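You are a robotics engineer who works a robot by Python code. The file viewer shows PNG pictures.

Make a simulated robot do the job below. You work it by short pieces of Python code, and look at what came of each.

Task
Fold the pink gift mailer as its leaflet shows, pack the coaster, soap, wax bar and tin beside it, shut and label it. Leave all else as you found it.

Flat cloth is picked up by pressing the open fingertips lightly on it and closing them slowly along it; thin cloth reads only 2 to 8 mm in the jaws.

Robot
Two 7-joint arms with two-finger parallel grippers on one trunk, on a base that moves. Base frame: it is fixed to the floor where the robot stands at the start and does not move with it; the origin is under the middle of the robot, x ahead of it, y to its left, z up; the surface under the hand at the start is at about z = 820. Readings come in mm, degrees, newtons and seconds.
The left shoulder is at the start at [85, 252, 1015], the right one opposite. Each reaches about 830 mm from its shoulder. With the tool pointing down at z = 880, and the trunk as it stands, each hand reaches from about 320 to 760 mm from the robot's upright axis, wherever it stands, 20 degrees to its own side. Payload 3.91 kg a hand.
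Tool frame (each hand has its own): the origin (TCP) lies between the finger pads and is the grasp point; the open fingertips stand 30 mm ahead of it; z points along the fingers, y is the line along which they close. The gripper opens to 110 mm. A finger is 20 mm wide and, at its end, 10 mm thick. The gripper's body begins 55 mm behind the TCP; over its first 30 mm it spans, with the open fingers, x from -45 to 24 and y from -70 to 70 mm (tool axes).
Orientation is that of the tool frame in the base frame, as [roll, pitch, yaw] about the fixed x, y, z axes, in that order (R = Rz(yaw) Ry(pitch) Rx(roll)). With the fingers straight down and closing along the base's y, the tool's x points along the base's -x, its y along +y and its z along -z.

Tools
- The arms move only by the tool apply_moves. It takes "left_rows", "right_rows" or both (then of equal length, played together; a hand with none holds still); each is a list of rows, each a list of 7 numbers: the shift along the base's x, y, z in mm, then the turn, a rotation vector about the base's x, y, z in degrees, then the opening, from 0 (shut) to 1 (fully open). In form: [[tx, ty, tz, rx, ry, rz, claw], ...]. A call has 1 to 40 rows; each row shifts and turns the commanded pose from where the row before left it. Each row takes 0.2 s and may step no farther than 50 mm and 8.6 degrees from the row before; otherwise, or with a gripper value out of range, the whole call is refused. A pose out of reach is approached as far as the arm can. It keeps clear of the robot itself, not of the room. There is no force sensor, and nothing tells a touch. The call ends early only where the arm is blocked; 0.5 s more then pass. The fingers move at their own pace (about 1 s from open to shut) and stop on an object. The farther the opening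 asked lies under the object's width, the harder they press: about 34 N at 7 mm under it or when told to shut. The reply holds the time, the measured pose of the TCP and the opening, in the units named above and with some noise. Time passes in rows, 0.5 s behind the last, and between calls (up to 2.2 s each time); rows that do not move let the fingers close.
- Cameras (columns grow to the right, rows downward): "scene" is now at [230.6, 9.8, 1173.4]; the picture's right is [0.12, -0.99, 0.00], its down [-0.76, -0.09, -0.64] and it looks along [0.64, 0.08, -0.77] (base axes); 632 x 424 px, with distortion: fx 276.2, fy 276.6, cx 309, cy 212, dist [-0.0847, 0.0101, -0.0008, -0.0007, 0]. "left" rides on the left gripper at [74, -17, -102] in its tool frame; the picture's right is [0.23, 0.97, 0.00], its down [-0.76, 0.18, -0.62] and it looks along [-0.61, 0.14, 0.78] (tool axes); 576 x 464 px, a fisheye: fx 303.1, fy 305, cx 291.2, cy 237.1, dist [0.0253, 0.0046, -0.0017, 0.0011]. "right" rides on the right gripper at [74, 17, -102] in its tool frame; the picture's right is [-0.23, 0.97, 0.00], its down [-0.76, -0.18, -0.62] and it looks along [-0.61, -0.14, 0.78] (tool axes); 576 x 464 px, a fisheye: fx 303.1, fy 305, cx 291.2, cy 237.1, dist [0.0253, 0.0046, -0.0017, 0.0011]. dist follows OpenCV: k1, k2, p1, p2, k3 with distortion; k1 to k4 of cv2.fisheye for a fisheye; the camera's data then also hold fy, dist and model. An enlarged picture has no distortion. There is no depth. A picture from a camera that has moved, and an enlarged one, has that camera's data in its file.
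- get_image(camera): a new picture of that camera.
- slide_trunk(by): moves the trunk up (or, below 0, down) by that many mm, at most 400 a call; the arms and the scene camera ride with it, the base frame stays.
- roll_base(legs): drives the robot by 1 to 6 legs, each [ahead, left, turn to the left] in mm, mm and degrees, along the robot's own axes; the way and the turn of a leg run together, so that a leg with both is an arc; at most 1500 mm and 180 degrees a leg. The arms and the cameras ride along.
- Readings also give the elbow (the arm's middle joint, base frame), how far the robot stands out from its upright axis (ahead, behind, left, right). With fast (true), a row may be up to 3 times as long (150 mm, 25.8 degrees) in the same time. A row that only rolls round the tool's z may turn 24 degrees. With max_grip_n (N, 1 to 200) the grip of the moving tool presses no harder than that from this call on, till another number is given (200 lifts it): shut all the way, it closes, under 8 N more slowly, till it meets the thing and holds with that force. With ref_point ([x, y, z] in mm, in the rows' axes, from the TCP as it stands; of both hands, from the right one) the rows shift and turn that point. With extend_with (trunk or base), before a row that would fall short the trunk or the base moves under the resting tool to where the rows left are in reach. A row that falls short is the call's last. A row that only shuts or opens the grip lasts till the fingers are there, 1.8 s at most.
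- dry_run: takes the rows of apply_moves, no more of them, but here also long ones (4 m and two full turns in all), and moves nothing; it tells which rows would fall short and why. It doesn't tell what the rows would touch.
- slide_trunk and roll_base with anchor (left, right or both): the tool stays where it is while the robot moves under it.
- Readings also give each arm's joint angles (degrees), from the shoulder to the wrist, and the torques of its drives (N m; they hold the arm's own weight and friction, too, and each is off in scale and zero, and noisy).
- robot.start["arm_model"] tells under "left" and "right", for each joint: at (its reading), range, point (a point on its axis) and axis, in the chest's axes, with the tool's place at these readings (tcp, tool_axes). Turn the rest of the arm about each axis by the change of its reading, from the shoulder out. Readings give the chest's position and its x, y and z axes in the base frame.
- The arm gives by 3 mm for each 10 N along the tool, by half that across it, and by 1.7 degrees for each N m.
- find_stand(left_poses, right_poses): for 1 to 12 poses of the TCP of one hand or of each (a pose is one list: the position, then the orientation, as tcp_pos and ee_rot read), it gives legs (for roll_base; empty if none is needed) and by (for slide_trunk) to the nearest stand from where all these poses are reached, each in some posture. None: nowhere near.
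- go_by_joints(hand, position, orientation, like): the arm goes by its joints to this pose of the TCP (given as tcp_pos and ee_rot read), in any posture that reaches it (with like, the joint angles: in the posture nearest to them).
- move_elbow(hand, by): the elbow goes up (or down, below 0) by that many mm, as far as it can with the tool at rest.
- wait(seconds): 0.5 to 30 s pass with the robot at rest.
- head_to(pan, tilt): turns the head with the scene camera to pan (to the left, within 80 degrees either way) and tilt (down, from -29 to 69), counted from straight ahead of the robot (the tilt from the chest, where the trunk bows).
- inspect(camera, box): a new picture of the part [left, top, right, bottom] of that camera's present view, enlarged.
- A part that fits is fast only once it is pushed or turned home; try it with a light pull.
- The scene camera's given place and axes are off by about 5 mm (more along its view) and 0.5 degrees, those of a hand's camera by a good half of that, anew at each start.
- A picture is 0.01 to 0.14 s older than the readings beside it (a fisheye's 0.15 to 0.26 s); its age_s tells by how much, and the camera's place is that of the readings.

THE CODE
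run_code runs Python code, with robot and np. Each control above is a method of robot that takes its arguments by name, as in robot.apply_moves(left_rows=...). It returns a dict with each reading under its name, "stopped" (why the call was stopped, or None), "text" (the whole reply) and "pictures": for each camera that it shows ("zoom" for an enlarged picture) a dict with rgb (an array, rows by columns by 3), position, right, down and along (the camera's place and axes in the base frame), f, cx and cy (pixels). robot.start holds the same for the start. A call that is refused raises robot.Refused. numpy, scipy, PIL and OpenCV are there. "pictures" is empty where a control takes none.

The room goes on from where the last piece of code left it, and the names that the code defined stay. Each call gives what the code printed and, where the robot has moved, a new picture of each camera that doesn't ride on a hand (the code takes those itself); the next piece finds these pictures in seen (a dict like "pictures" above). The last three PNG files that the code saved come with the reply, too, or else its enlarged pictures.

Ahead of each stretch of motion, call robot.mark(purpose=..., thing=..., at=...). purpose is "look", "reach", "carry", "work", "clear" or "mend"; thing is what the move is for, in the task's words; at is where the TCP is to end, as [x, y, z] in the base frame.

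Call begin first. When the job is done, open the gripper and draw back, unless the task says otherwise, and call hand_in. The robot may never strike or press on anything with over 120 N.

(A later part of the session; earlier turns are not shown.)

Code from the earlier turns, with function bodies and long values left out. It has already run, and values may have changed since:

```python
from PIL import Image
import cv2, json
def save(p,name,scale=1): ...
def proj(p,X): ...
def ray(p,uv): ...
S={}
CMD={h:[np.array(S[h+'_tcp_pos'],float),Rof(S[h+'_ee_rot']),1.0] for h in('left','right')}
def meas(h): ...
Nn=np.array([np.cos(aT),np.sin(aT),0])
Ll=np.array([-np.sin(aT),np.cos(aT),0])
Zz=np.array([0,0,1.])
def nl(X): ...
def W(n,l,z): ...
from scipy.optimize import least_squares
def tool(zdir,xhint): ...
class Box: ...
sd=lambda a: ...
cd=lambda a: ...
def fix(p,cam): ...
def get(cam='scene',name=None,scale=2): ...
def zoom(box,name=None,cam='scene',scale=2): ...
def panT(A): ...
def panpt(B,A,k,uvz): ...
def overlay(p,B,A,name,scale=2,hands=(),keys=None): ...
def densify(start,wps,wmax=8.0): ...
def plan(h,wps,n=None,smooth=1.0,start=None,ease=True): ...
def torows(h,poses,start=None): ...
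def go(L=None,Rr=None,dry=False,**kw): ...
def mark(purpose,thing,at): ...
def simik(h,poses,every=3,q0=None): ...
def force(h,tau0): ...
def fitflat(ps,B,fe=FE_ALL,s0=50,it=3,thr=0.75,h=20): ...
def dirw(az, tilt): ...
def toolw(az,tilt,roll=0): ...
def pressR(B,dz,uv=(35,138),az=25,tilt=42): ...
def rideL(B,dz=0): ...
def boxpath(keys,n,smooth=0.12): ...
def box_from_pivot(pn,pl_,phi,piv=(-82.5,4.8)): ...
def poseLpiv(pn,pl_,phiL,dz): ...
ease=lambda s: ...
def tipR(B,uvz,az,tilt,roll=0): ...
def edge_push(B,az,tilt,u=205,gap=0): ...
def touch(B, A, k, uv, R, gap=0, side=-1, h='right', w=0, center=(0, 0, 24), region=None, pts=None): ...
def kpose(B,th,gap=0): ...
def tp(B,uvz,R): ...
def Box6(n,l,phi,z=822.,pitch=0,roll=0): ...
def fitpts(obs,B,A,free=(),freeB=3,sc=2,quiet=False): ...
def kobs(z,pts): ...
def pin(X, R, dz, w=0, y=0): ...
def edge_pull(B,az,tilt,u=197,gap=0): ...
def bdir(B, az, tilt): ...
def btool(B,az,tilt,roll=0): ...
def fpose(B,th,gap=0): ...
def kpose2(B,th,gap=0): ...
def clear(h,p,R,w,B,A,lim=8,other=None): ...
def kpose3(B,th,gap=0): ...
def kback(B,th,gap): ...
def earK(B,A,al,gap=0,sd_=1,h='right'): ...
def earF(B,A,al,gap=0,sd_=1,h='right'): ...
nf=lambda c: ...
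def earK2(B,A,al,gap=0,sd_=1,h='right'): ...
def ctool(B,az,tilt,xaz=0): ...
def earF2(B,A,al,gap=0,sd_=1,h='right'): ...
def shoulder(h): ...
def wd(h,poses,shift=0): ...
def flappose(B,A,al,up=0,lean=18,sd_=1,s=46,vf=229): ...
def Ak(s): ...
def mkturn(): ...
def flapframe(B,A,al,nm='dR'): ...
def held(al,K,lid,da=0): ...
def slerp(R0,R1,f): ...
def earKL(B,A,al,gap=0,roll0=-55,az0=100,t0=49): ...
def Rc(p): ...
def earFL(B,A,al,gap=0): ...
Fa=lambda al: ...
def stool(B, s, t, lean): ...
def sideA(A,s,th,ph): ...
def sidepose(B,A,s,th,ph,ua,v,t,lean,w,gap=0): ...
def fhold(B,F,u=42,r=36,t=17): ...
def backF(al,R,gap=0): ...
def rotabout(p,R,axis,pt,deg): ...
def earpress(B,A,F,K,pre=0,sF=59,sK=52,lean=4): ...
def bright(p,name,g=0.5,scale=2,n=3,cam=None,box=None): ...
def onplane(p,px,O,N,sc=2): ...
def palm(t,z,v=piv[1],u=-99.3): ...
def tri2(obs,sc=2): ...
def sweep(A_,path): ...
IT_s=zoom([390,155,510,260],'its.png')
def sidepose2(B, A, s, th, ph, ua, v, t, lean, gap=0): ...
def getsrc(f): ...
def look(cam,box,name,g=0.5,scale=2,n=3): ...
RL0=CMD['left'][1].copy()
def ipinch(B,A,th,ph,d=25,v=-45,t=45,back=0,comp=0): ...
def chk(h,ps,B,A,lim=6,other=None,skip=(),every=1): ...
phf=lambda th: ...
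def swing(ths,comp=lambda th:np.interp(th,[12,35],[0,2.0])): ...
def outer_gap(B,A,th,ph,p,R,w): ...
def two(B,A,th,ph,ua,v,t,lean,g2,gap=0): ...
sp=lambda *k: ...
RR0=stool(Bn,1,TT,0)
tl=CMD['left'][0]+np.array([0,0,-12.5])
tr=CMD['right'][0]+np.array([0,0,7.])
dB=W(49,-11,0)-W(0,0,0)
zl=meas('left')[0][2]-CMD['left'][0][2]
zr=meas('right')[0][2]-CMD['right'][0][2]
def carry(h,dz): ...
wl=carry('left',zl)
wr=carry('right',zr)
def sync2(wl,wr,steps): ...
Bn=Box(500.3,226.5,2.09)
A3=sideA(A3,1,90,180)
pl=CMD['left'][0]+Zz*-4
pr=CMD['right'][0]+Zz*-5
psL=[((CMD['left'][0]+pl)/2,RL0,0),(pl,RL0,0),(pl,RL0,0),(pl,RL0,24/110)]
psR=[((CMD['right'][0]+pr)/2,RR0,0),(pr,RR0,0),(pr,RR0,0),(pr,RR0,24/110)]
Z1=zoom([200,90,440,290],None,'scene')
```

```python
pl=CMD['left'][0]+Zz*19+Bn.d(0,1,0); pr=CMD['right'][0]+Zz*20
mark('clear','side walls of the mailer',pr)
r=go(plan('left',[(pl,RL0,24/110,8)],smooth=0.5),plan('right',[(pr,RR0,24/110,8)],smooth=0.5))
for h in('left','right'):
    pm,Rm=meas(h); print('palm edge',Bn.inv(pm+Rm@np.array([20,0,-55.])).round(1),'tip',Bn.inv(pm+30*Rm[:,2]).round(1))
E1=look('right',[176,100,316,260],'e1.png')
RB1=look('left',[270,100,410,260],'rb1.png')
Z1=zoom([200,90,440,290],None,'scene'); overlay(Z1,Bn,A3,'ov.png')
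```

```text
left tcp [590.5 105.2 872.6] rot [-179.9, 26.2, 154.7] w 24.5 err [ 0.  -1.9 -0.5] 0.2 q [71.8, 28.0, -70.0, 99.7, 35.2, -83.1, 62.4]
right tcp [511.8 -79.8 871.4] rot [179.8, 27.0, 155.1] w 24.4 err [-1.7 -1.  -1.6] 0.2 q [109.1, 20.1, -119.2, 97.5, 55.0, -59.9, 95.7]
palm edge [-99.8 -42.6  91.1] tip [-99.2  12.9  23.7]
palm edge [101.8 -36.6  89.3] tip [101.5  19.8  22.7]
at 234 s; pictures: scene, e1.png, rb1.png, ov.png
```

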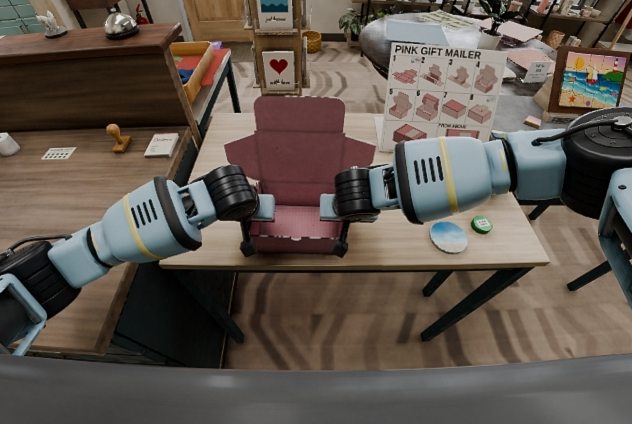

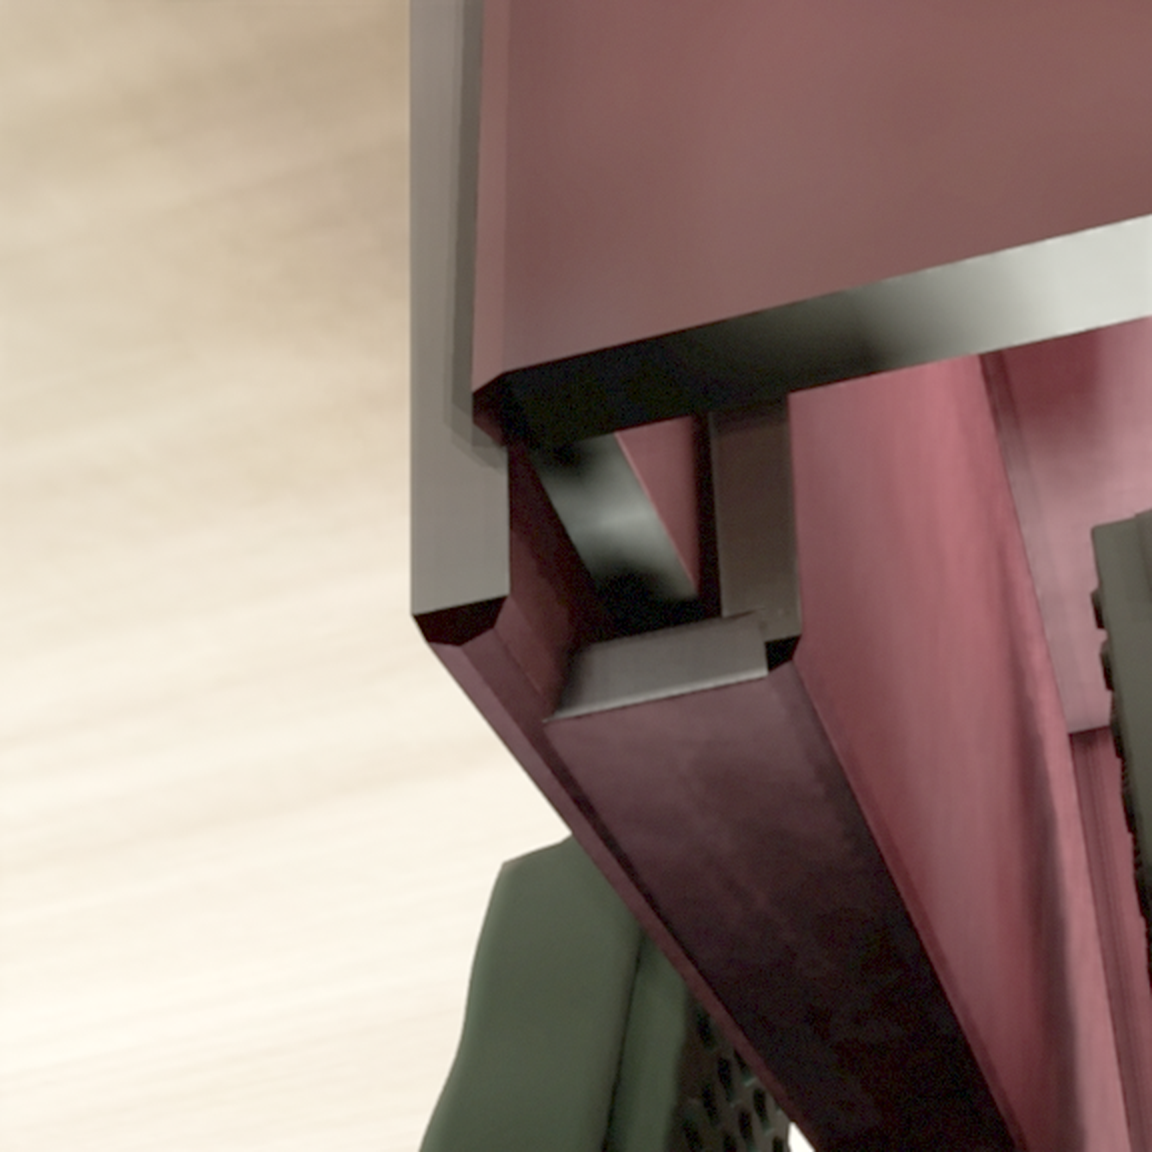

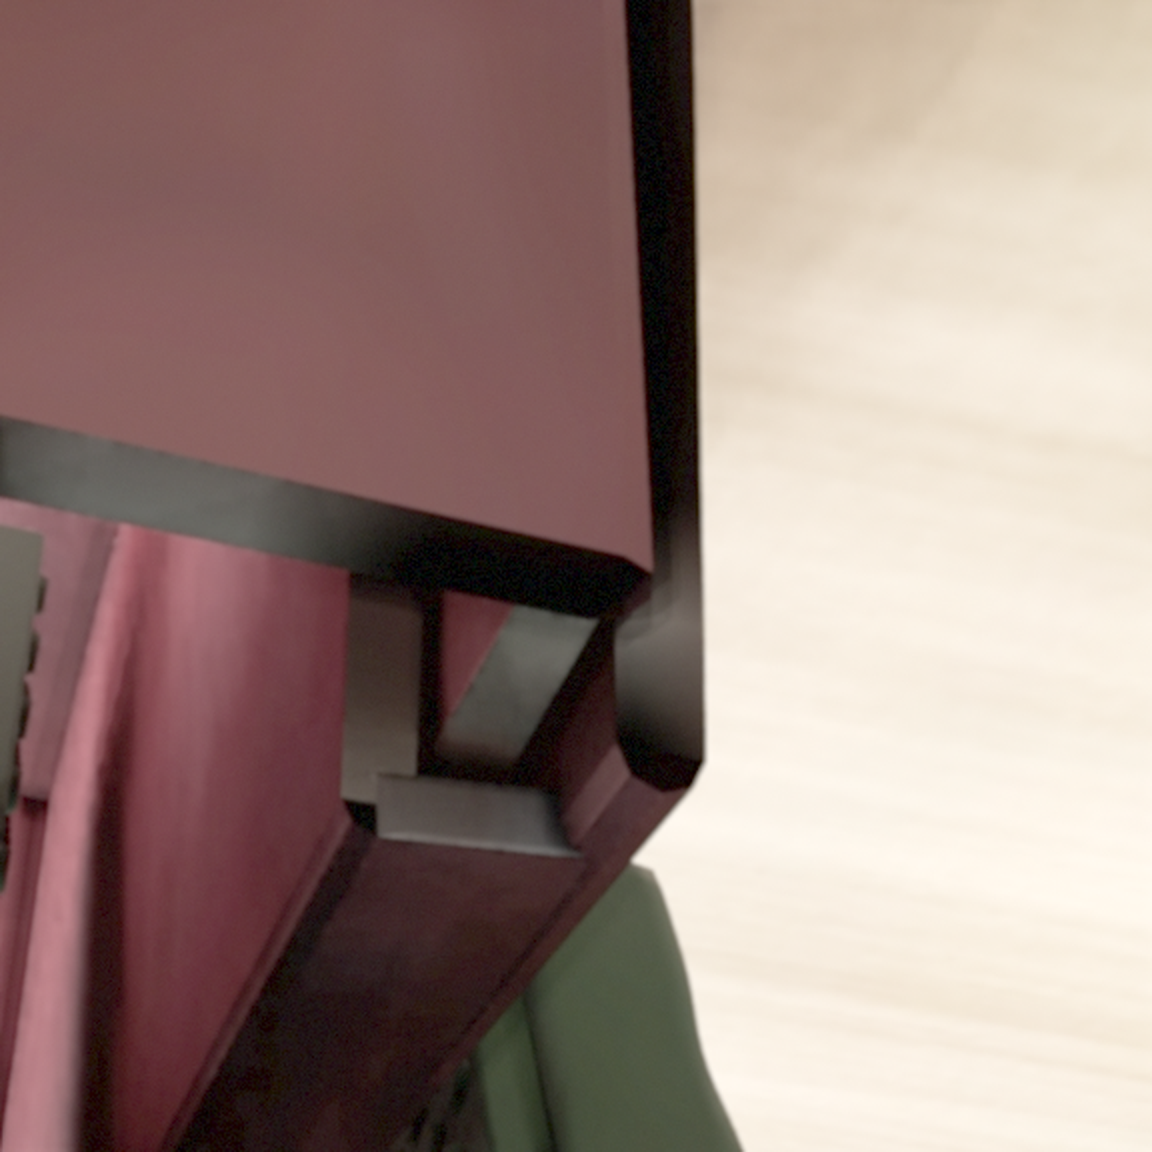

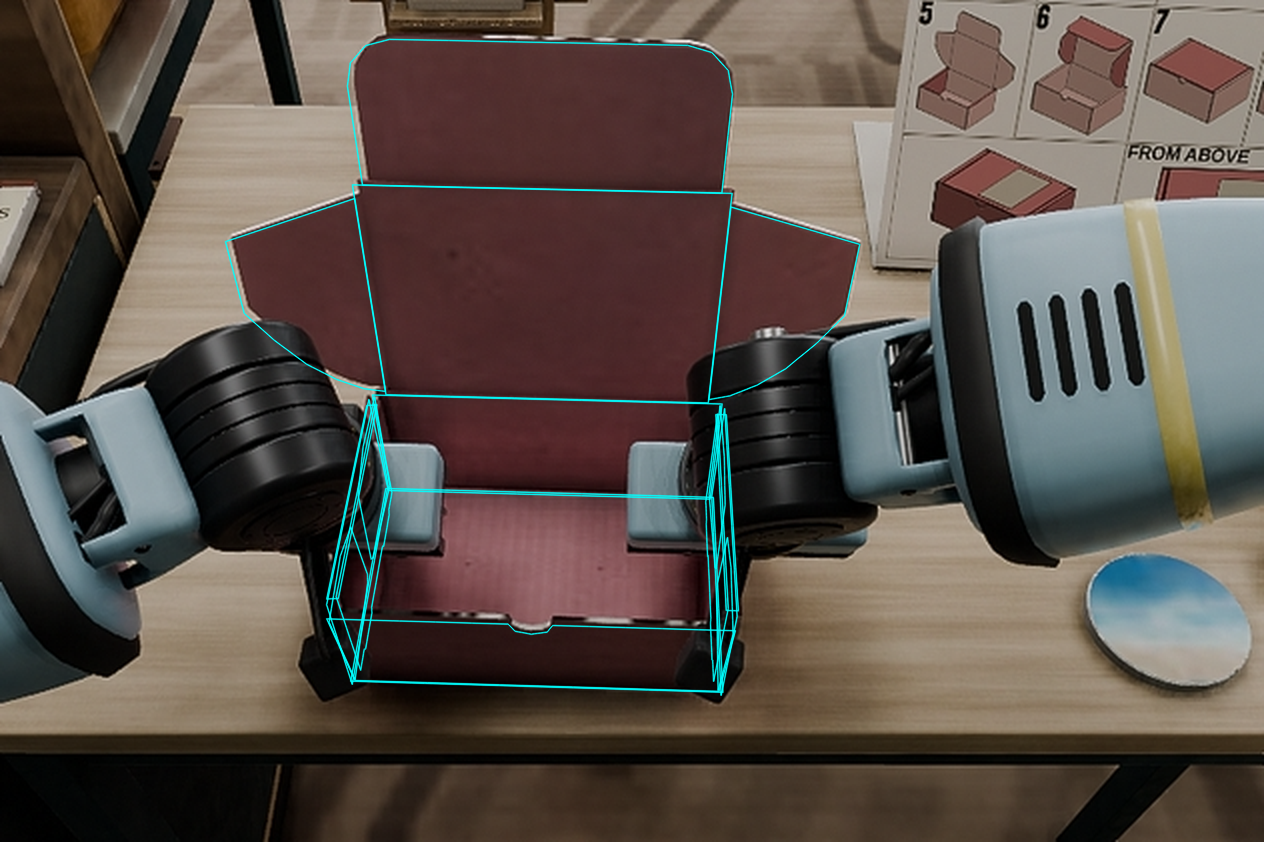

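```python
IS2=zoom([415,200,505,262],'is2.png','scene')
Rp=get('right','r.png')
save(IT_s,'its.png',2)
```

```text
at 234 s; pictures: is2.png, r.png, its.png
```

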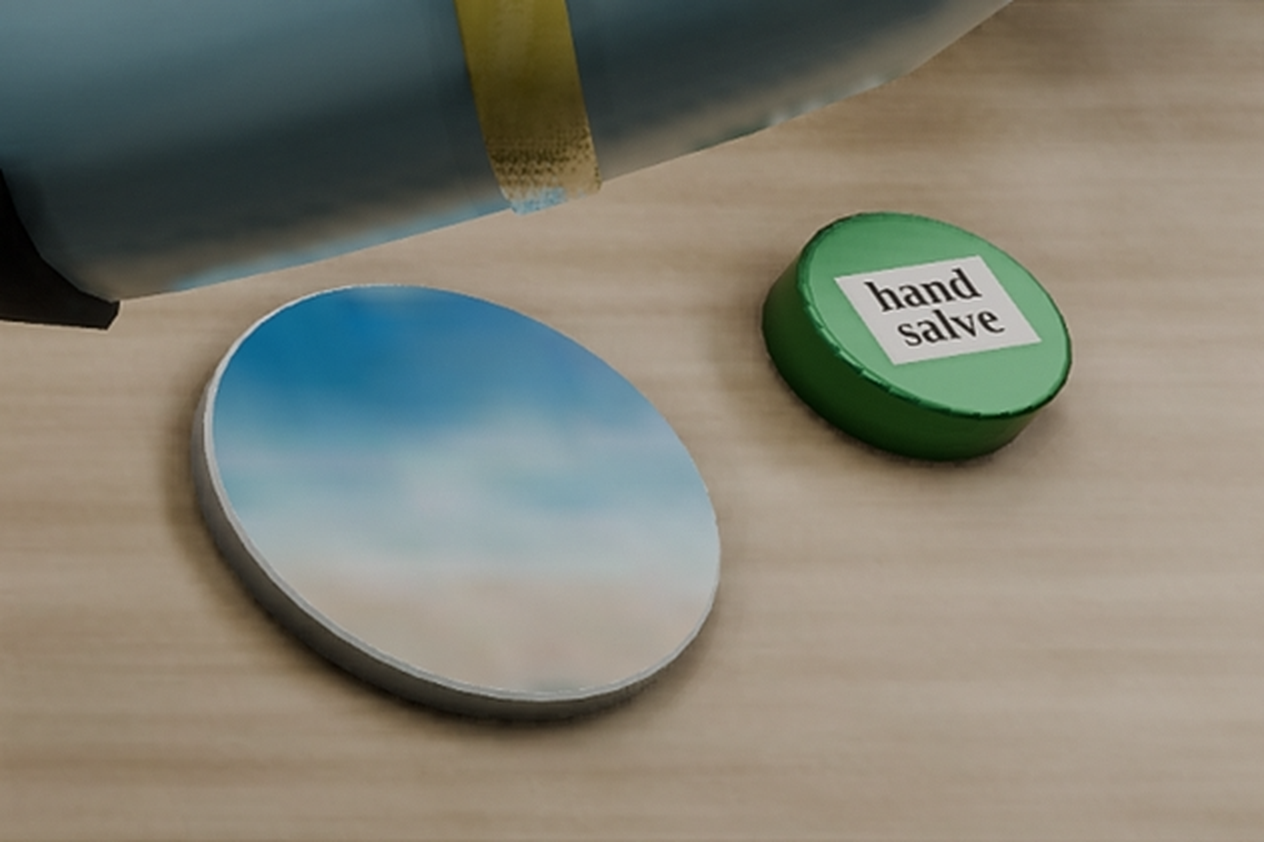

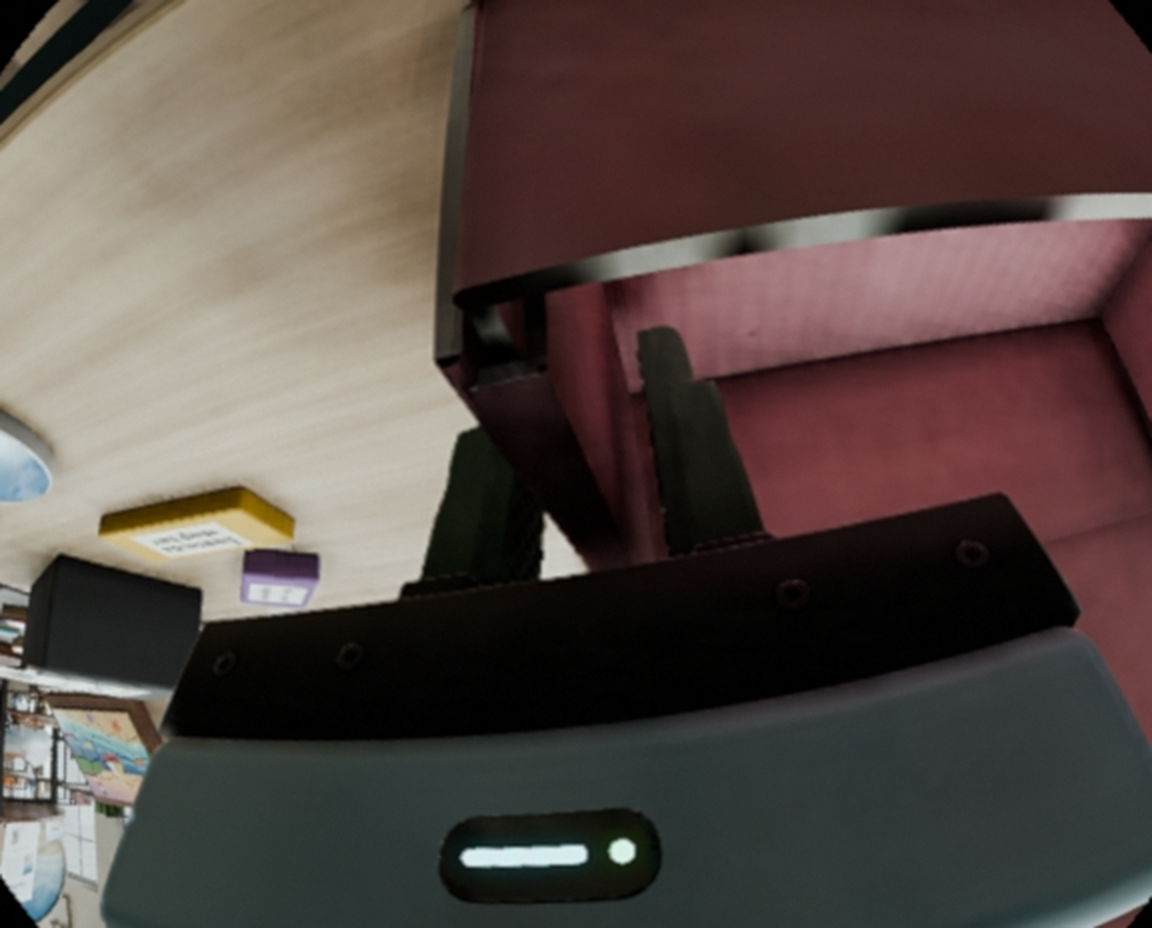

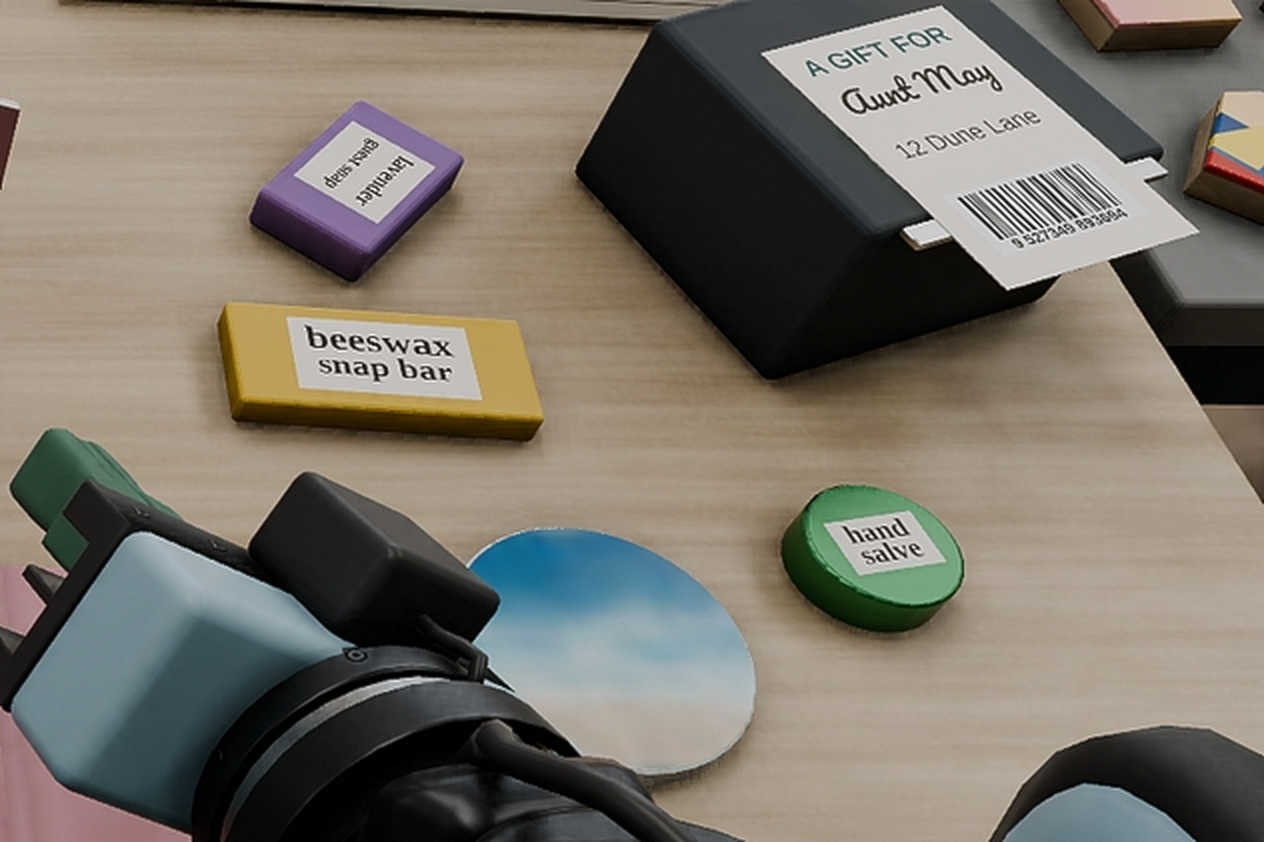

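```python
ZT=820.6
def onZ(p,px,z,sc=2):
    d=ray(p,(np.array(px,float)+0.5)/sc-0.5)[0]; o=np.array(p['position']); return o+d*(z-o[2])/d[2]
def circfit(p,top,bot,h0):
    def f(x):
        a=[np.hypot(*(nl(onZ(p,q,ZT+x[3]))[0][:2]-x[:2]))-x[2] for q in top]
        b=[np.hypot(*(nl(onZ(p,q,ZT))[0][:2]-x[:2]))-x[2] for q in bot]
        return np.r_[a,b]
    c=np.mean([nl(onZ(p,q,ZT+h0))[0][:2] for q in top],0)
    o=least_squares(f,[*c,30,h0]); print('centre',o.x[:2].round(1),'dia %.1f h %.1f'%(2*o.x[2],o.x[3]),np.abs(o.fun).max().round(2)); return o.x
CO=circfit(IS2,[(205,420),(240,332),(380,283),(550,326),(680,435),(721,550),(680,652),(545,701),(400,668),(260,552)],[(195,470),(260,605),(400,697),(530,721)],8)
TN=circfit(IS2,[(797,275),(822,228),(880,211),(980,237),(1055,305),(1072,355),(1045,402),(985,418),(890,392),(820,330)],[(763,325),(800,398),(870,446),(945,461)],18)
def boxfit(p,top,bot,x0):
    # x: n,l,az,L,Wd,h ; corner signs given
    def cor(x,s,z): 
        a=np.radians(x[2]); e1=np.array([np.cos(a),np.sin(a)]); e2=np.array([-np.sin(a),np.cos(a)]); return x[:2]+s[0]*x[3]/2*e1+s[1]*x[4]/2*e2
    def f(x): return np.concatenate([nl(onZ(p,q,ZT+x[5]))[0][:2]-cor(x,s,1) for s,q in top]+[nl(onZ(p,q,ZT))[0][:2]-cor(x,s,0) for s,q in bot])
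    o=least_squares(f,x0); print(o.x.round(1),np.abs(o.fun).max().round(2)); return o.x
WX=boxfit(IT_s,[((1,-1),(224,301)),((-1,-1),(519,320)),((-1,1),(543,423)),((1,1),(239,402))],[((1,1),(232,422)),((-1,1),(533,442)),((1,-1),(216,321))],[587,-92,90,100,42,12])
SO=boxfit(IT_s,[((1,1),(358,99)),((1,-1),(467,159)),((-1,-1),(365,256)),((-1,1),(255,195))],[((-1,-1),(353,284)),((-1,1),(247,222))],[672,-110,-40,65,42,20])
print(nl(onZ(IT_s,(905,545),ZT+TN[3])), nl(np.array(IT_s['position'])), nl(np.array(IS2['position'])))
```

```text
centre [ 471.7 -132.2] dia 89.4 h 8.0 1.18
centre [ 502.9 -226.4] dia 45.7 h 18.0 2.02
[583.6 -91.8  84.6  99.4  45.2  12. ] 1.05
[ 664.6 -103.4  -45.3   65.9   43.9   20. ] 3.46
[[ 502.  -232.7  838.6]] [[ 121.3  205.6 1374.2]] [[ 123.1  205.4 1372.1]]
at 234 s; pictures: none, as the robot has not moved
```

```python
def NL(X): X=np.asarray(X,float); return np.stack([X@Nn,X@Ll,X[...,2]],-1)
def circfit(p,top,bot,h0):
    def f(x): return np.r_[[np.hypot(*(NL(onZ(p,q,ZT+x[3]))[:2]-x[:2]))-x[2] for q in top],[np.hypot(*(NL(onZ(p,q,ZT))[:2]-x[:2]))-x[2] for q in bot]]
    c=np.mean([NL(onZ(p,q,ZT+h0))[:2] for q in top],0)
    o=least_squares(f,[*c,30,h0],diff_step=1e-3); print('centre',o.x[:2].round(1),'dia %.1f h %.1f'%(2*o.x[2],o.x[3]),np.abs(o.fun).max().round(2)); return o.x
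CO=circfit(IS2,[(205,420),(240,332),(380,283),(550,326),(680,435),(721,550),(680,652),(545,701),(400,668),(260,552)],[(195,470),(260,605),(400,697),(530,721)],8)
TN=circfit(IS2,[(797,275),(822,228),(880,211),(980,237),(1055,305),(1072,355),(1045,402),(985,418),(890,392),(820,330)],[(763,325),(800,398),(870,446),(945,461)],18)
def boxfit(p,top,bot,x0):
    def cor(x,s): 
        a=np.radians(x[2]); e1=np.array([np.cos(a),np.sin(a)]); e2=np.array([-np.sin(a),np.cos(a)]); return x[:2]+s[0]*x[3]/2*e1+s[1]*x[4]/2*e2
    def f(x): return np.concatenate([NL(onZ(p,q,ZT+x[5]))[:2]-cor(x,s) for s,q in top]+[NL(onZ(p,q,ZT))[:2]-cor(x,s) for s,q in bot])
    o=least_squares(f,np.array(x0,float),diff_step=1e-3); print(o.x.round(1),np.abs(o.fun).max().round(2)); return o.x
WX=boxfit(IT_s,[((1,-1),(224,301)),((-1,-1),(519,320)),((-1,1),(543,423)),((1,1),(239,402))],[((1,1),(232,422)),((-1,1),(533,442)),((1,-1),(216,321))],[587,-92,90,100,42,12])
SO=boxfit(IT_s,[((1,1),(358,99)),((1,-1),(467,159)),((-1,-1),(365,256)),((-1,1),(255,195))],[((-1,-1),(353,284)),((-1,1),(247,222))],[672,-110,-40,65,42,20])
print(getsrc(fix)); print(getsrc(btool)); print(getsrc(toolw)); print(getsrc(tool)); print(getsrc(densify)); print(S['chest'] if 'chest' in S else [k for k in S])
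```

```text
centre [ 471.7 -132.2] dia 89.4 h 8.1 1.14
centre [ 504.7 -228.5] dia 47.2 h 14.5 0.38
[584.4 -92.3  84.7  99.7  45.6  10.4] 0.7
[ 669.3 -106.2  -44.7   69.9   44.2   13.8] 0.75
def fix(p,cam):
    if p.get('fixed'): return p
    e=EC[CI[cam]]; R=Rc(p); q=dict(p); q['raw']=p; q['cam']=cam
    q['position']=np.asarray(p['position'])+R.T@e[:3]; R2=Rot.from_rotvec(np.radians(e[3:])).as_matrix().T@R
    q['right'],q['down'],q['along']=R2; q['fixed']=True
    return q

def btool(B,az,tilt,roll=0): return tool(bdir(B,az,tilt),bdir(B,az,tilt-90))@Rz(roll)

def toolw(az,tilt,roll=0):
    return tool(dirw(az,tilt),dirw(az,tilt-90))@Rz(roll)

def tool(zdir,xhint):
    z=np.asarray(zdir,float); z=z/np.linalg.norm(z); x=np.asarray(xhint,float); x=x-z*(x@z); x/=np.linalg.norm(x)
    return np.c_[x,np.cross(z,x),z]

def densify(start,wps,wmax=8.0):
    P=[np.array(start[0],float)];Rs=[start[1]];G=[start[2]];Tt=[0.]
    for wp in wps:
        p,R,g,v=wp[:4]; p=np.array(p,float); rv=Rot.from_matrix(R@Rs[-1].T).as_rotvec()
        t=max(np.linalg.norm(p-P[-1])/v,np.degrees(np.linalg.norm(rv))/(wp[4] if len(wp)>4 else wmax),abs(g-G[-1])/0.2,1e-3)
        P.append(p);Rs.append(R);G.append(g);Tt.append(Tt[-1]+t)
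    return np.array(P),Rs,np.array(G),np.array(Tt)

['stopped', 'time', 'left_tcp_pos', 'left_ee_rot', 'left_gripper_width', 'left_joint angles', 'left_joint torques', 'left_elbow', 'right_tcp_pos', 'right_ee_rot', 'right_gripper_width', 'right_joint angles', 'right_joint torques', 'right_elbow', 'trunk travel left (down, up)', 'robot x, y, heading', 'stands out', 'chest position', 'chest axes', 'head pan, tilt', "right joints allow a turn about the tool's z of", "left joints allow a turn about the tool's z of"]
at 234 s; pictures: none, as the robot has not moved
```

```python
Bn=Box(502.5,226.5,2.09)
def dpinch(B,A,s,fold,lid,o=28,sv=91,gam=32,back=0):
    k='dR' if s>0 else 'dL'; Ax=dict(A,lid=lid); Ax[k]=fold
    Rk,tk=panT(Ax)[k]; Rw=B.R@Rk
    z=Rw@np.array([-s*sd(gam),-cd(gam),0]); x=Rw@np.array([-s*cd(gam),sd(gam),0]); R=tool(z,x)
    tip=panpt(B,Ax,k,(s*(93+o),148.5+sv,-0.9))
    return tip-(30+back)*R[:,2],R
def vt(az,t):
    # tool down, camera toward table azimuth az, hand leaning t toward the camera side
    e=cd(az)*Nn+sd(az)*Ll
    return tool(-cd(t)*Zz-sd(t)*e,e)
def at(n,l,zlow,R,t):   # TCP pose with the lowest fingertip edge zlow above the table, pads centred on (n,l)
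    tipc=W(n,l,ZT+zlow+10*sd(t)); return tipc-30*R[:,2]
pL,RL,_=CMD['left']; pR,RR,_=CMD['right']
pw,Rw_=dpinch(Bn,A3,-1,A3['dL'],0,back=50)
mid=tp(Bn,(-150,-5,175),slerp(RL,Rw_,0.5))
psL=plan('left',[(pL-82*RL[:,2],RL,24/110,24),(mid[0],mid[1],24/110,30),(pw,Rw_,26/110,28)],smooth=0.9)
chk('left',psL,Bn,A3,14,every=1)
fl=[(*dpinch(Bn,A3,-1,f,0),0) for f in np.linspace(2,96,8)]+[(*dpinch(Bn,A3,-1,96,l_),0) for l_ in np.linspace(10,57,5)]
simik('left',psL+fl,3); print(robot.dry_run(left_rows=torows('left',psL+fl))['text'])
tC=6; RC=vt(135,tC); pC=at(CO[0],CO[1],1.5,RC,tC)
mR=tp(Bn,(215,-30,105),slerp(RR,RC,0.45))
psR=plan('right',[(pR-82*RR[:,2],RR,24/110,24),(mR[0],mR[1],0.7,36),(pC+Zz*55,RC,1,34)],smooth=0.9)
chk('right',psR,Bn,A3,14)
simik('right',psR+[(pC,RC,1)],3); print(robot.dry_run(right_rows=torows('right',psR+[(pC,RC,1)]))['text'])
```

```text
0 tip [-101.    6.   31.] w 24 {'f+:eFL': 10.1, 'f+:eKL': 10.0, 'f+:oL': 9.0, 'f+:rL': 9.9, 'f-:eFL': 11.8, 'f-:eKL': 12.1, 'f-:oL': 12.9, 'f-:rL': 7.8, 'f-:iL': 7.0}
1 tip [-101.   -2.   49.] w 24 {'f+:eFL': 10.1, 'f+:eKL': 10.4, 'f+:oL': 9.0, 'f+:rL': 9.9, 'f-:eFL': 11.8, 'f-:eKL': 12.5, 'f-:oL': 12.9, 'f-:rL': 7.8, 'f-:iL': 7.0}
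2 tip [-101.  -12.   70.] w 24 {'f+:eFL': 10.2, 'f+:oL': 9.1, 'f+:rL': 9.9, 'f-:eFL': 11.8, 'f-:oL': 12.9, 'f-:rL': 7.8, 'f-:iL': 7.0}
3 tip [-102.  -21.   90.] w 24 {'f+:oL': 11.7, 'f+:rL': 12.0, 'f-:oL': 13.9, 'f-:rL': 8.8, 'f-:iL': 8.5}
4 tip [-106.  -24.  105.] w 24 {}
5 tip [-114.  -21.  116.] w 24 {}
6 tip [-121.  -18.  127.] w 24 {}
7 tip [-128.  -15.  138.] w 24 {}
8 tip [-135.  -12.  149.] w 24 {}
9 tip [-142.   -9.  161.] w 24 {}
10 tip [-148.   -5.  171.] w 24 {}
11 tip [-150.    4.  179.] w 24 {}
12 tip [-150.   17.  184.] w 25 {}
13 tip [-149.   30.  189.] w 25 {}
14 tip [-149.   43.  194.] w 25 {}
15 tip [-148.   56.  199.] w 25 {'f-:dL': 11.5}
16 tip [-148.   70.  205.] w 26 {}
17 tip [-148.   82.  210.] w 26 {}
18 tip [-147.   86.  211.] w 26 {}
0 [ 73.  29. -71. 101.  37. -84.  64.] err 0.0 0.0 elbow [ 267.  601. 1036.] wrist [ 416.  331. 1051.]
3 [ 82.  32. -75. 111.  45. -89.  71.] err 0.0 0.0 elbow [ 281.  620. 1079.] wrist [ 390.  333. 1110.]
6 [ 91.  35. -76. 107.  62. -89.  84.] err 0.0 0.0 elbow [ 291.  633. 1124.] wrist [ 425.  357. 1159.]
9 [ 99.  37. -77.  99.  80. -88.  96.] err 0.0 0.0 elbow [ 292.  645. 1162.] wrist [ 470.  396. 1199.]
12 [103.  36. -79.  85.  94. -86. 104.] err 0.0 0.0 elbow [ 298.  639. 1182.] wrist [ 524.  431. 1218.]
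15 [104.  31. -78.  67. 105. -86. 112.] err 0.0 0.0 elbow [ 312.  614. 1188.] wrist [ 579.  463. 1221.]
18 [104.  27. -76.  53. 110. -87. 118.] err 0.0 0.0 elbow [ 322.  592. 1188.] wrist [ 611.  487. 1220.]
21 [100.  35. -80.  80.  97. -67. 159.] err 0.0 0.0 elbow [ 299.  634. 1167.] wrist [ 542.  445. 1183.]
23 [ 142.   19. -147.   89.  143.  -26.  172.] err 5.7 4.7 elbow [ 295.  561. 1357.] wrist [ 506.  414. 1188.]
24 [ 141.   19. -147.   87.  150.  -27.  172.] err 16.4 15.0 elbow [ 298.  558. 1352.] wrist [ 516.  415. 1186.]
25 [ 139.   19. -147.   86.  158.  -24.  172.] err 24.6 25.5 elbow [ 302.  559. 1346.] wrist [ 519.  418. 1177.]
26 [ 138.   21. -147.   89.  164.  -16.  172.] err 30.2 35.6 elbow [ 302.  568. 1337.] wrist [ 507.  423. 1157.]
27 [ 137.   25. -147.  102.  164.    8.  172.] err 29.5 35.8 elbow [ 297.  592. 1328.] wrist [ 452.  425. 1119.]
28 [ 129.   29. -147.  119.  164.   52.  153.] err 34.4 30.7 elbow [ 303.  614. 1283.] wrist [ 351.  419. 1049.]
30 [ 35.  16. -45. 120. 149.  72.  55.] err 0.0 0.0 elbow [122. 538. 898.] wrist [ 293.  312. 1020.]
31 [ 29.  18. -48. 116. 130.  59.  70.] err 0.0 0.0 elbow [ 89. 550. 891.] wrist [275. 313. 959.]
left hand would fall short: row 26, 27, 28, 29, 30, 31, 32 (row 26: the arm would meet the robot's body; short by 4.0 mm and 5.0 degrees; another posture of the arm reaches the last pose; with extend_with the robot looks for a place from which the rows are in reach)
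0 tip [100.  15.  31.] w 24 {'f+:eFR': 13.1, 'f+:eKR': 12.8, 'f+:rR': 9.0, 'f+:iR': 8.1, 'f-:eFR': 9.1, 'f-:eKR': 9.1, 'f-:oR': 8.1, 'f-:rR': 9.0}
1 tip [100.   6.  49.] w 24 {'f+:eFR': 13.1, 'f+:eKR': 13.0, 'f+:rR': 9.0, 'f+:iR': 8.1, 'f-:eFR': 9.1, 'f-:eKR': 9.1, 'f-:oR': 8.1, 'f-:rR': 9.0}
2 tip [100.  -4.  70.] w 24 {'f+:eFR': 13.0, 'f+:rR': 9.0, 'f+:iR': 8.1, 'f-:eFR': 9.1, 'f-:eKR': 14.0, 'f-:oR': 8.1, 'f-:rR': 9.0}
3 tip [104. -14.  89.] w 26 {'f+:oR': 12.5, 'f+:rR': 7.6, 'f+:iR': 7.5, 'f-:oR': 13.4, 'f-:rR': 13.9}
4 tip [125. -21.  99.] w 35 {}
5 tip [160. -24. 101.] w 51 {}
6 tip [195. -28. 103.] w 68 {}
7 tip [229. -28.  99.] w 80 {}
8 tip [261. -26.  90.] w 87 {}
9 tip [292. -23.  79.] w 94 {}
10 tip [323. -21.  68.] w 102 {}
11 tip [349. -19.  60.] w 108 {}
12 tip [360. -18.  56.] w 110 {}
0 [ 106.   22. -114.   98.   54.  -64.   93.] err 0.0 0.0 elbow [ 328. -137. 1179.] wrist [ 414.  130. 1049.]
3 [ 106.   27. -104.  109.   55.  -76.   92.] err 0.0 0.0 elbow [ 318. -164. 1182.] wrist [ 386.  128. 1107.]
6 [105.  41. -98. 113.  63. -80.  94.] err 0.0 0.0 elbow [ 280. -233. 1182.] wrist [ 397.   48. 1133.]
9 [101.  52. -95. 107.  70. -79.  92.] err 0.0 0.0 elbow [ 237. -280. 1171.] wrist [ 429.  -45. 1117.]
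12 [ 97.  56. -92.  98.  75. -79.  89.] err 0.0 0.0 elbow [ 214. -298. 1161.] wrist [ 455. -116. 1097.]
13 [ 91.  54. -93.  94.  72. -73.  89.] err 0.0 0.0 elbow [ 218. -289. 1136.] wrist [ 455. -116. 1042.]
every row is in reach
at 234 s; pictures: scene
```

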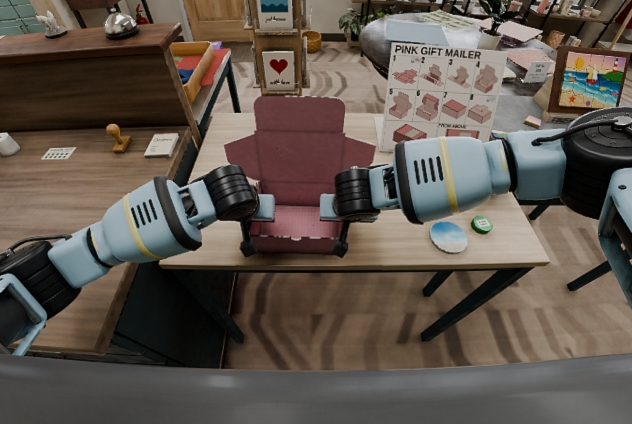

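```python
def dpinch(B,A,s,fold,lid,o=28,sv=91,gam=32,back=0):
    k='dR' if s>0 else 'dL'; Ax=dict(A,lid=lid); Ax[k]=fold
    Rk,tk=panT(Ax)[k]; Rw=B.R@Rk
    z=Rw@np.array([-s*sd(gam),-cd(gam),0]); x=Rw@np.array([s*cd(gam),-sd(gam),0]); R=tool(z,x)
    tip=panpt(B,Ax,k,(s*(93+o),148.5+sv,-0.9))
    return tip-(30+back)*R[:,2],R
pw,Rw_=dpinch(Bn,A3,-1,A3['dL'],0,back=52)
mid=tp(Bn,(-150,5,185),slerp(RL,Rw_,0.55))
psL=plan('left',[(pL-80*RL[:,2],RL,24/110,26),(mid[0],mid[1],24/110,34,8.4),(pw+Zz*6+Bn.d(0,-14,0),Rw_,26/110,30,8.4),(pw,Rw_,26/110,20)],smooth=0.9)
chk('left',psL[3:],Bn,A3,16,every=1)
fl=[(*dpinch(Bn,A3,-1,f,0),0) for f in np.linspace(2,96,8)]+[(*dpinch(Bn,A3,-1,96,l_),0) for l_ in np.linspace(10,57,5)]
simik('left',psL+fl,3); print(robot.dry_run(left_rows=torows('left',psL+fl))['text'])
for f,l_ in ((2,0),(30,0),(60,0),(96,0),(96,30),(96,57)):
    p,R=dpinch(Bn,A3,-1,f,l_); p2_,R2_=dpinch(Bn,A3,1,f,l_)
    print(f,l_,{k:v for k,v in clear('left',p,R,3,Bn,dict(A3,dL=f,dR=f,lid=l_),25,other=('right',p2_,R2_,3)).items() if k[0]!='f' or 'dL' not in k})
```

```text
0 tip [-103.  -21.   96.] w 24 {'f-:rL': 12.0, 'f-:iL': 12.4}
1 tip [-110.  -19.  113.] w 24 {}
2 tip [-118.  -13.  128.] w 24 {}
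3 tip [-127.   -8.  143.] w 24 {}
4 tip [-135.   -3.  159.] w 24 {}
5 tip [-144.    2.  174.] w 24 {}
6 tip [-149.   11.  186.] w 24 {}
7 tip [-149.   24.  194.] w 25 {}
8 tip [-148.   38.  202.] w 25 {}
9 tip [-148.   52.  209.] w 25 {}
10 tip [-148.   67.  215.] w 26 {}
11 tip [-149.   80.  215.] w 26 {}
12 tip [-149.   86.  213.] w 26 {}
0 [ 73.  29. -71. 101.  37. -84.  64.] err 0.0 0.0 elbow [ 268.  602. 1036.] wrist [ 416.  331. 1052.]
3 [ 83.  34. -75. 112.  46. -88.  68.] err 0.0 0.0 elbow [ 280.  626. 1083.] wrist [ 389.  339. 1116.]
6 [ 90.  43. -74. 112.  63. -75.  39.] err 0.0 0.0 elbow [ 264.  674. 1128.] wrist [ 416.  407. 1162.]
9 [ 93.  46. -70. 101.  86. -72.  -0.] err 0.0 0.0 elbow [ 257.  687. 1149.] wrist [ 467.  467. 1201.]
12 [ 97.  37. -68.  76. 101. -82. -39.] err 0.0 0.0 elbow [ 294.  642. 1160.] wrist [ 554.  486. 1219.]
15 [102.  26. -70.  53. 106. -89. -61.] err 0.0 0.0 elbow [ 322.  589. 1178.] wrist [ 611.  488. 1221.]
18 [ 96.  35. -74.  79.  93. -71. -21.] err 0.0 0.0 elbow [ 298.  631. 1152.] wrist [ 542.  445. 1183.]
21 [ 98.  34. -79.  96.  66. -74.  40.] err 0.0 0.0 elbow [ 302.  627. 1159.] wrist [ 474.  372. 1189.]
24 [101.  29. -87. 106.  46. -85.  82.] err 0.0 0.0 elbow [ 316.  600. 1164.] wrist [ 415.  308. 1165.]
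27 [ 83.  32. -98. 120. -12. -91. 102.] err 0.0 0.0 elbow [ 280.  616. 1071.] wrist [ 293.  312. 1020.]
28 [ 74.  31. -99. 116. -33. -91. 104.] err 0.0 0.0 elbow [ 256.  613. 1029.] wrist [275. 313. 959.]
every row is in reach
2 0 {'f+:lid': 19.6, 'f-:lid': 19.5}
30 0 {'f+:lid': 19.2, 'f-:lid': 19.1}
60 0 {'f+:lid': 18.8, 'f-:lid': 18.8}
96 0 {'f+:lid': 18.7, 'f-:lid': 17.3}
96 30 {'f+:lid': 18.7, 'f-:lid': 17.3}
96 57 {'f+:lid': 18.7, 'f+:oL': 22.7, 'f+:rL': 21.3, 'f+:iL': 22.1, 'f-:lid': 17.3, 'f-:rL': 24.0, 'f-:iL': 24.5}
at 234 s; pictures: scene
```

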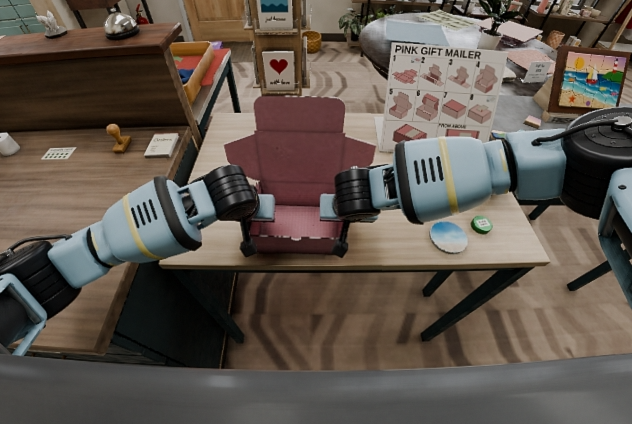

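```python
mR=tp(Bn,(215,-30,110),slerp(RR,RC,0.45))
psR=plan('right',[(pR-88*RR[:,2],RR,24/110,26),(mR[0],mR[1],0.7,36),(pC+Zz*45,RC,1,34)],smooth=0.9)
mark('reach','coaster',pC)
r=go(psL,psR,max_grip_n=200)
Rp=get('right')
def circ(c,d,z,n=48): a=np.linspace(0,2*np.pi,n); return np.array([W(c[0]+d/2*np.cos(t),c[1]+d/2*np.sin(t),z) for t in a])
def rect(x,z):
    a=np.radians(x[2]); e1=np.array([np.cos(a),np.sin(a)]); e2=np.array([-np.sin(a),np.cos(a)])
    C=[x[:2]+s*x[3]/2*e1+t*x[4]/2*e2 for s,t in((1,1),(1,-1),(-1,-1),(-1,1),(1,1))]
    return np.concatenate([np.linspace(W(*a_,z),W(*b_,z),8) for a_,b_ in zip(C,C[1:])])
def draw(p,curves,name,scale=2):
    im=np.ascontiguousarray(np.array(Image.fromarray(np.asarray(p['rgb']).astype(np.uint8)).resize((p['rgb'].shape[1]*scale,p['rgb'].shape[0]*scale),Image.LANCZOS)))
    for Q in curves:
        uv=(proj(p,np.asarray(Q))+0.5)*scale-0.5
        if np.abs(uv).max()<2e4: cv2.polylines(im,[np.round(uv*8).astype(np.int32)],False,(255,0,0),1,cv2.LINE_AA,3)
    Image.fromarray(im).save(name)
draw(Rp,[circ(CO,2*CO[2],ZT+CO[3]),circ(TN,2*TN[2],ZT+TN[3]),rect(WX,ZT+WX[5]),rect(SO,ZT+SO[5])],'r.png')
Z1=zoom([200,90,440,290],'z1.png','scene')
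```

```text
left tcp [ 700.9  125.7 1061.5] rot [-173.6, 31.6, 70.5] w 25.5 err [ 0.9 -0.5  1.1] 0.3 q [96.6, 23.5, -56.5, 52.2, 94.2, -95.5, -60.6]
right tcp [ 380.7 -302.   897.7] rot [179.8, 6.0, 112.5] w 107.5 err [-1.7 -0.3 -0.3] 0.4 q [113.6, 53.2, -117.8, 97.9, 83.2, -65.9, 91.3]
at 238 s; pictures: scene, r.png, z1.png
```

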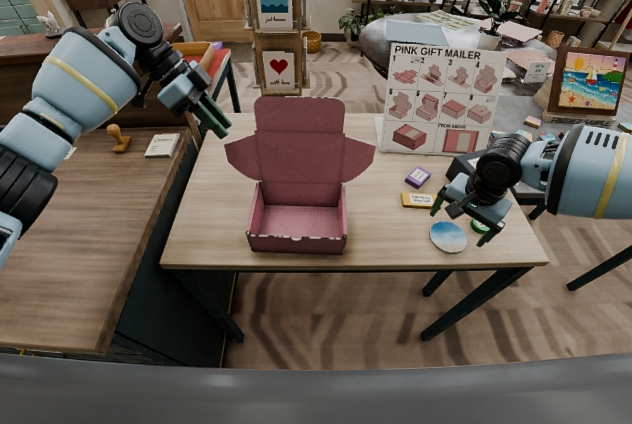

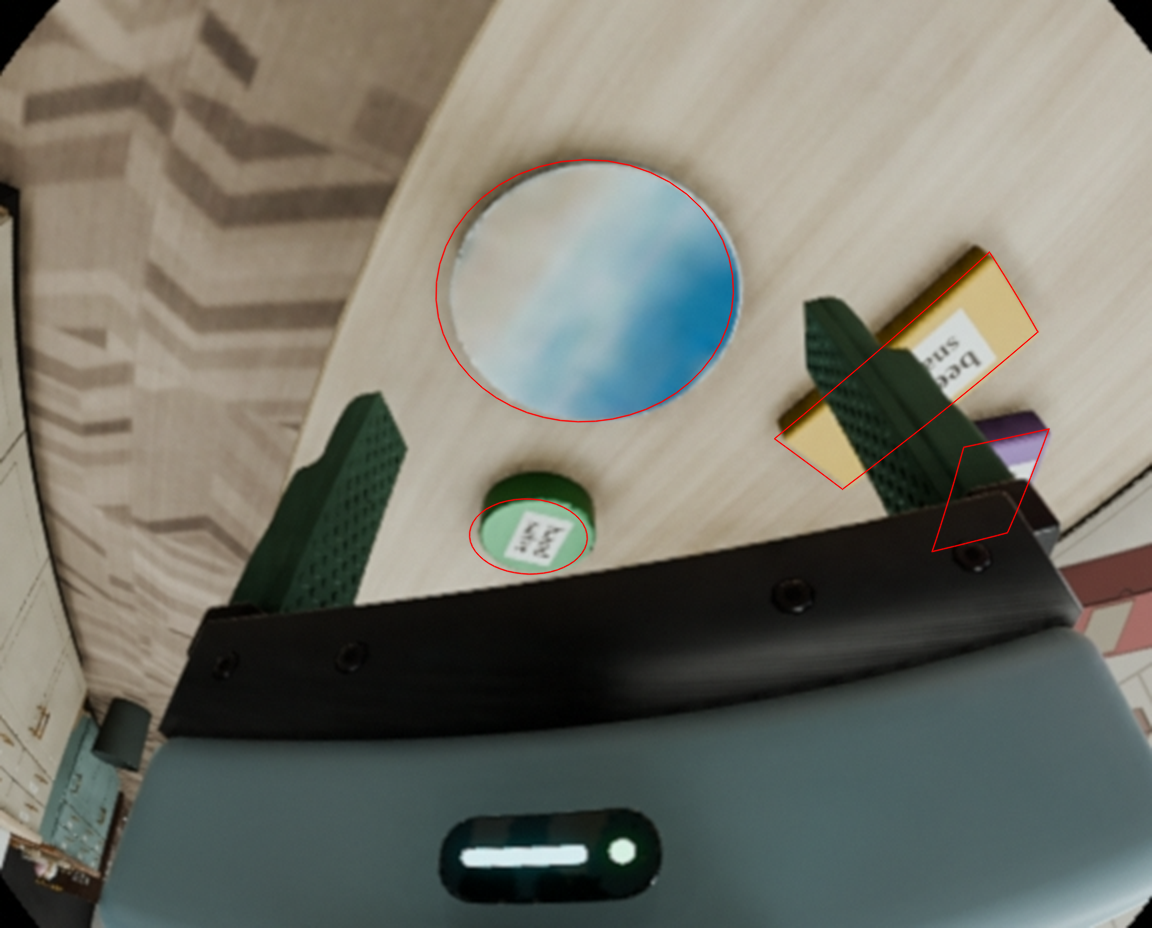

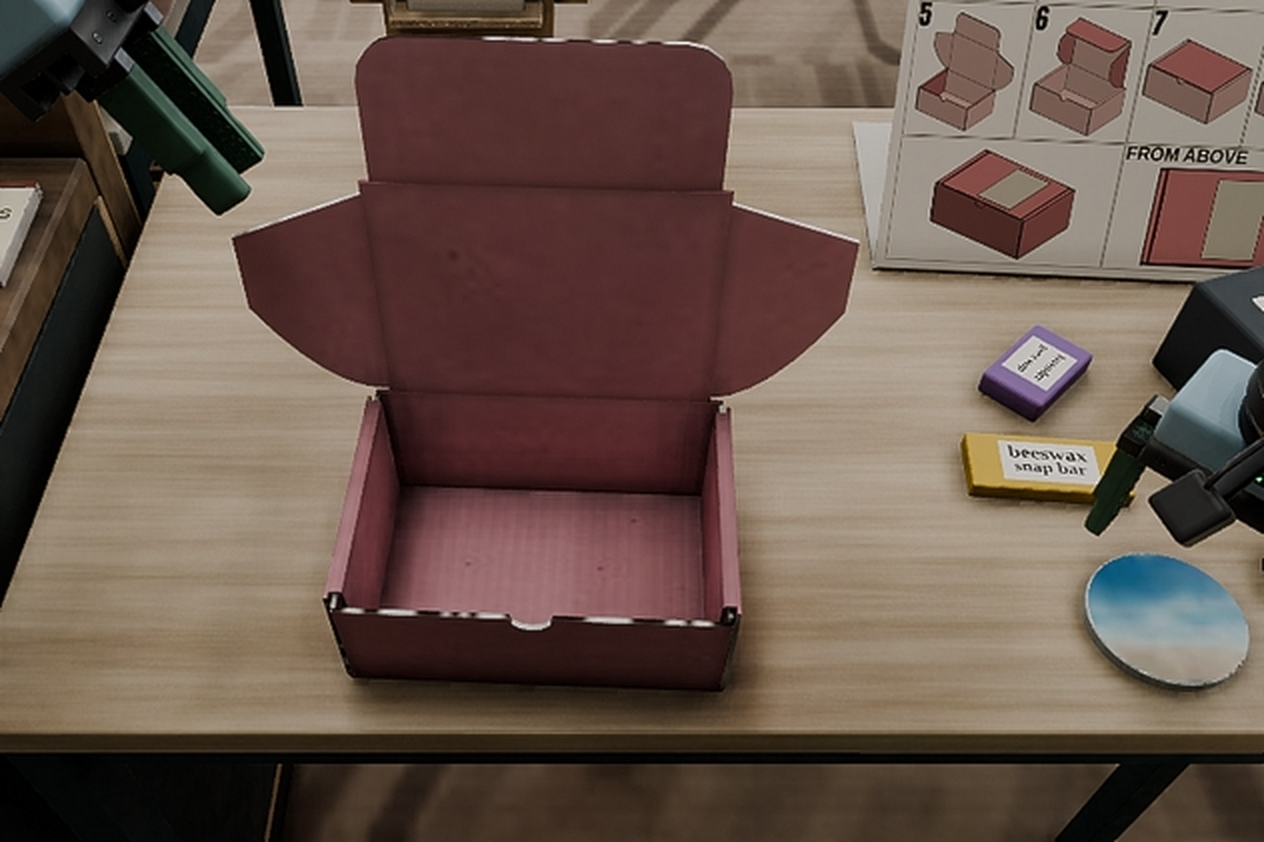

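```python
Rz_=zoom([205,60,390,235],'rz.png','right')
obs=kobs(Z1,[('lid',(-93,283.5),(359,182)),('lid',(93,283.5),(734,191)),('dL',(-162.5,251),(232,238)),('dR',(162.5,251),(859,243)),('dL',(-162.5,206),(248,307)),('dR',(162.5,206),(845,311)),
 ('base',(-95.3,68),(399,486)),('base',(95.3,68),(700,495)),('F',(0,-137,0),(532,624)),('base',(-103,-70.5,-2),(350,677)),('base',(103,-70.5,-2),(723,690)),('tuck',(-66,356),(388,37)),('tuck',(66,356),(690,43))])
Bn,A3=fitpts(obs,Bn,A3,free=['K','lid','F','dL','dR','tuck'],freeB=3)
overlay(Z1,Bn,A3,'ov.png',hands=['left'])
```

```text
Box(503.8,225.9,2.40,822.0) pitch 0.0 roll 0.0 {'K': 80.9, 'lid': 6.0, 'F': 84.7, 'eFL': 89.1, 'eFR': 89.1, 'eKR': 89.1, 'eKL': 89.1, 'dR': -5.4, 'dL': 3.3, 'oL': 90.0, 'rL': 83.0, 'iL': 97.0, 'oR': 90.0, 'rR': 90.0, 'iR': 90.0, 'tuck': -2.3} res [1.5 0.7 1.  0.6 0.6 0.4 0.8 0.9 0.2 1.4 1.  2.2 0.7]
at 238 s; pictures: rz.png, ov.png
```

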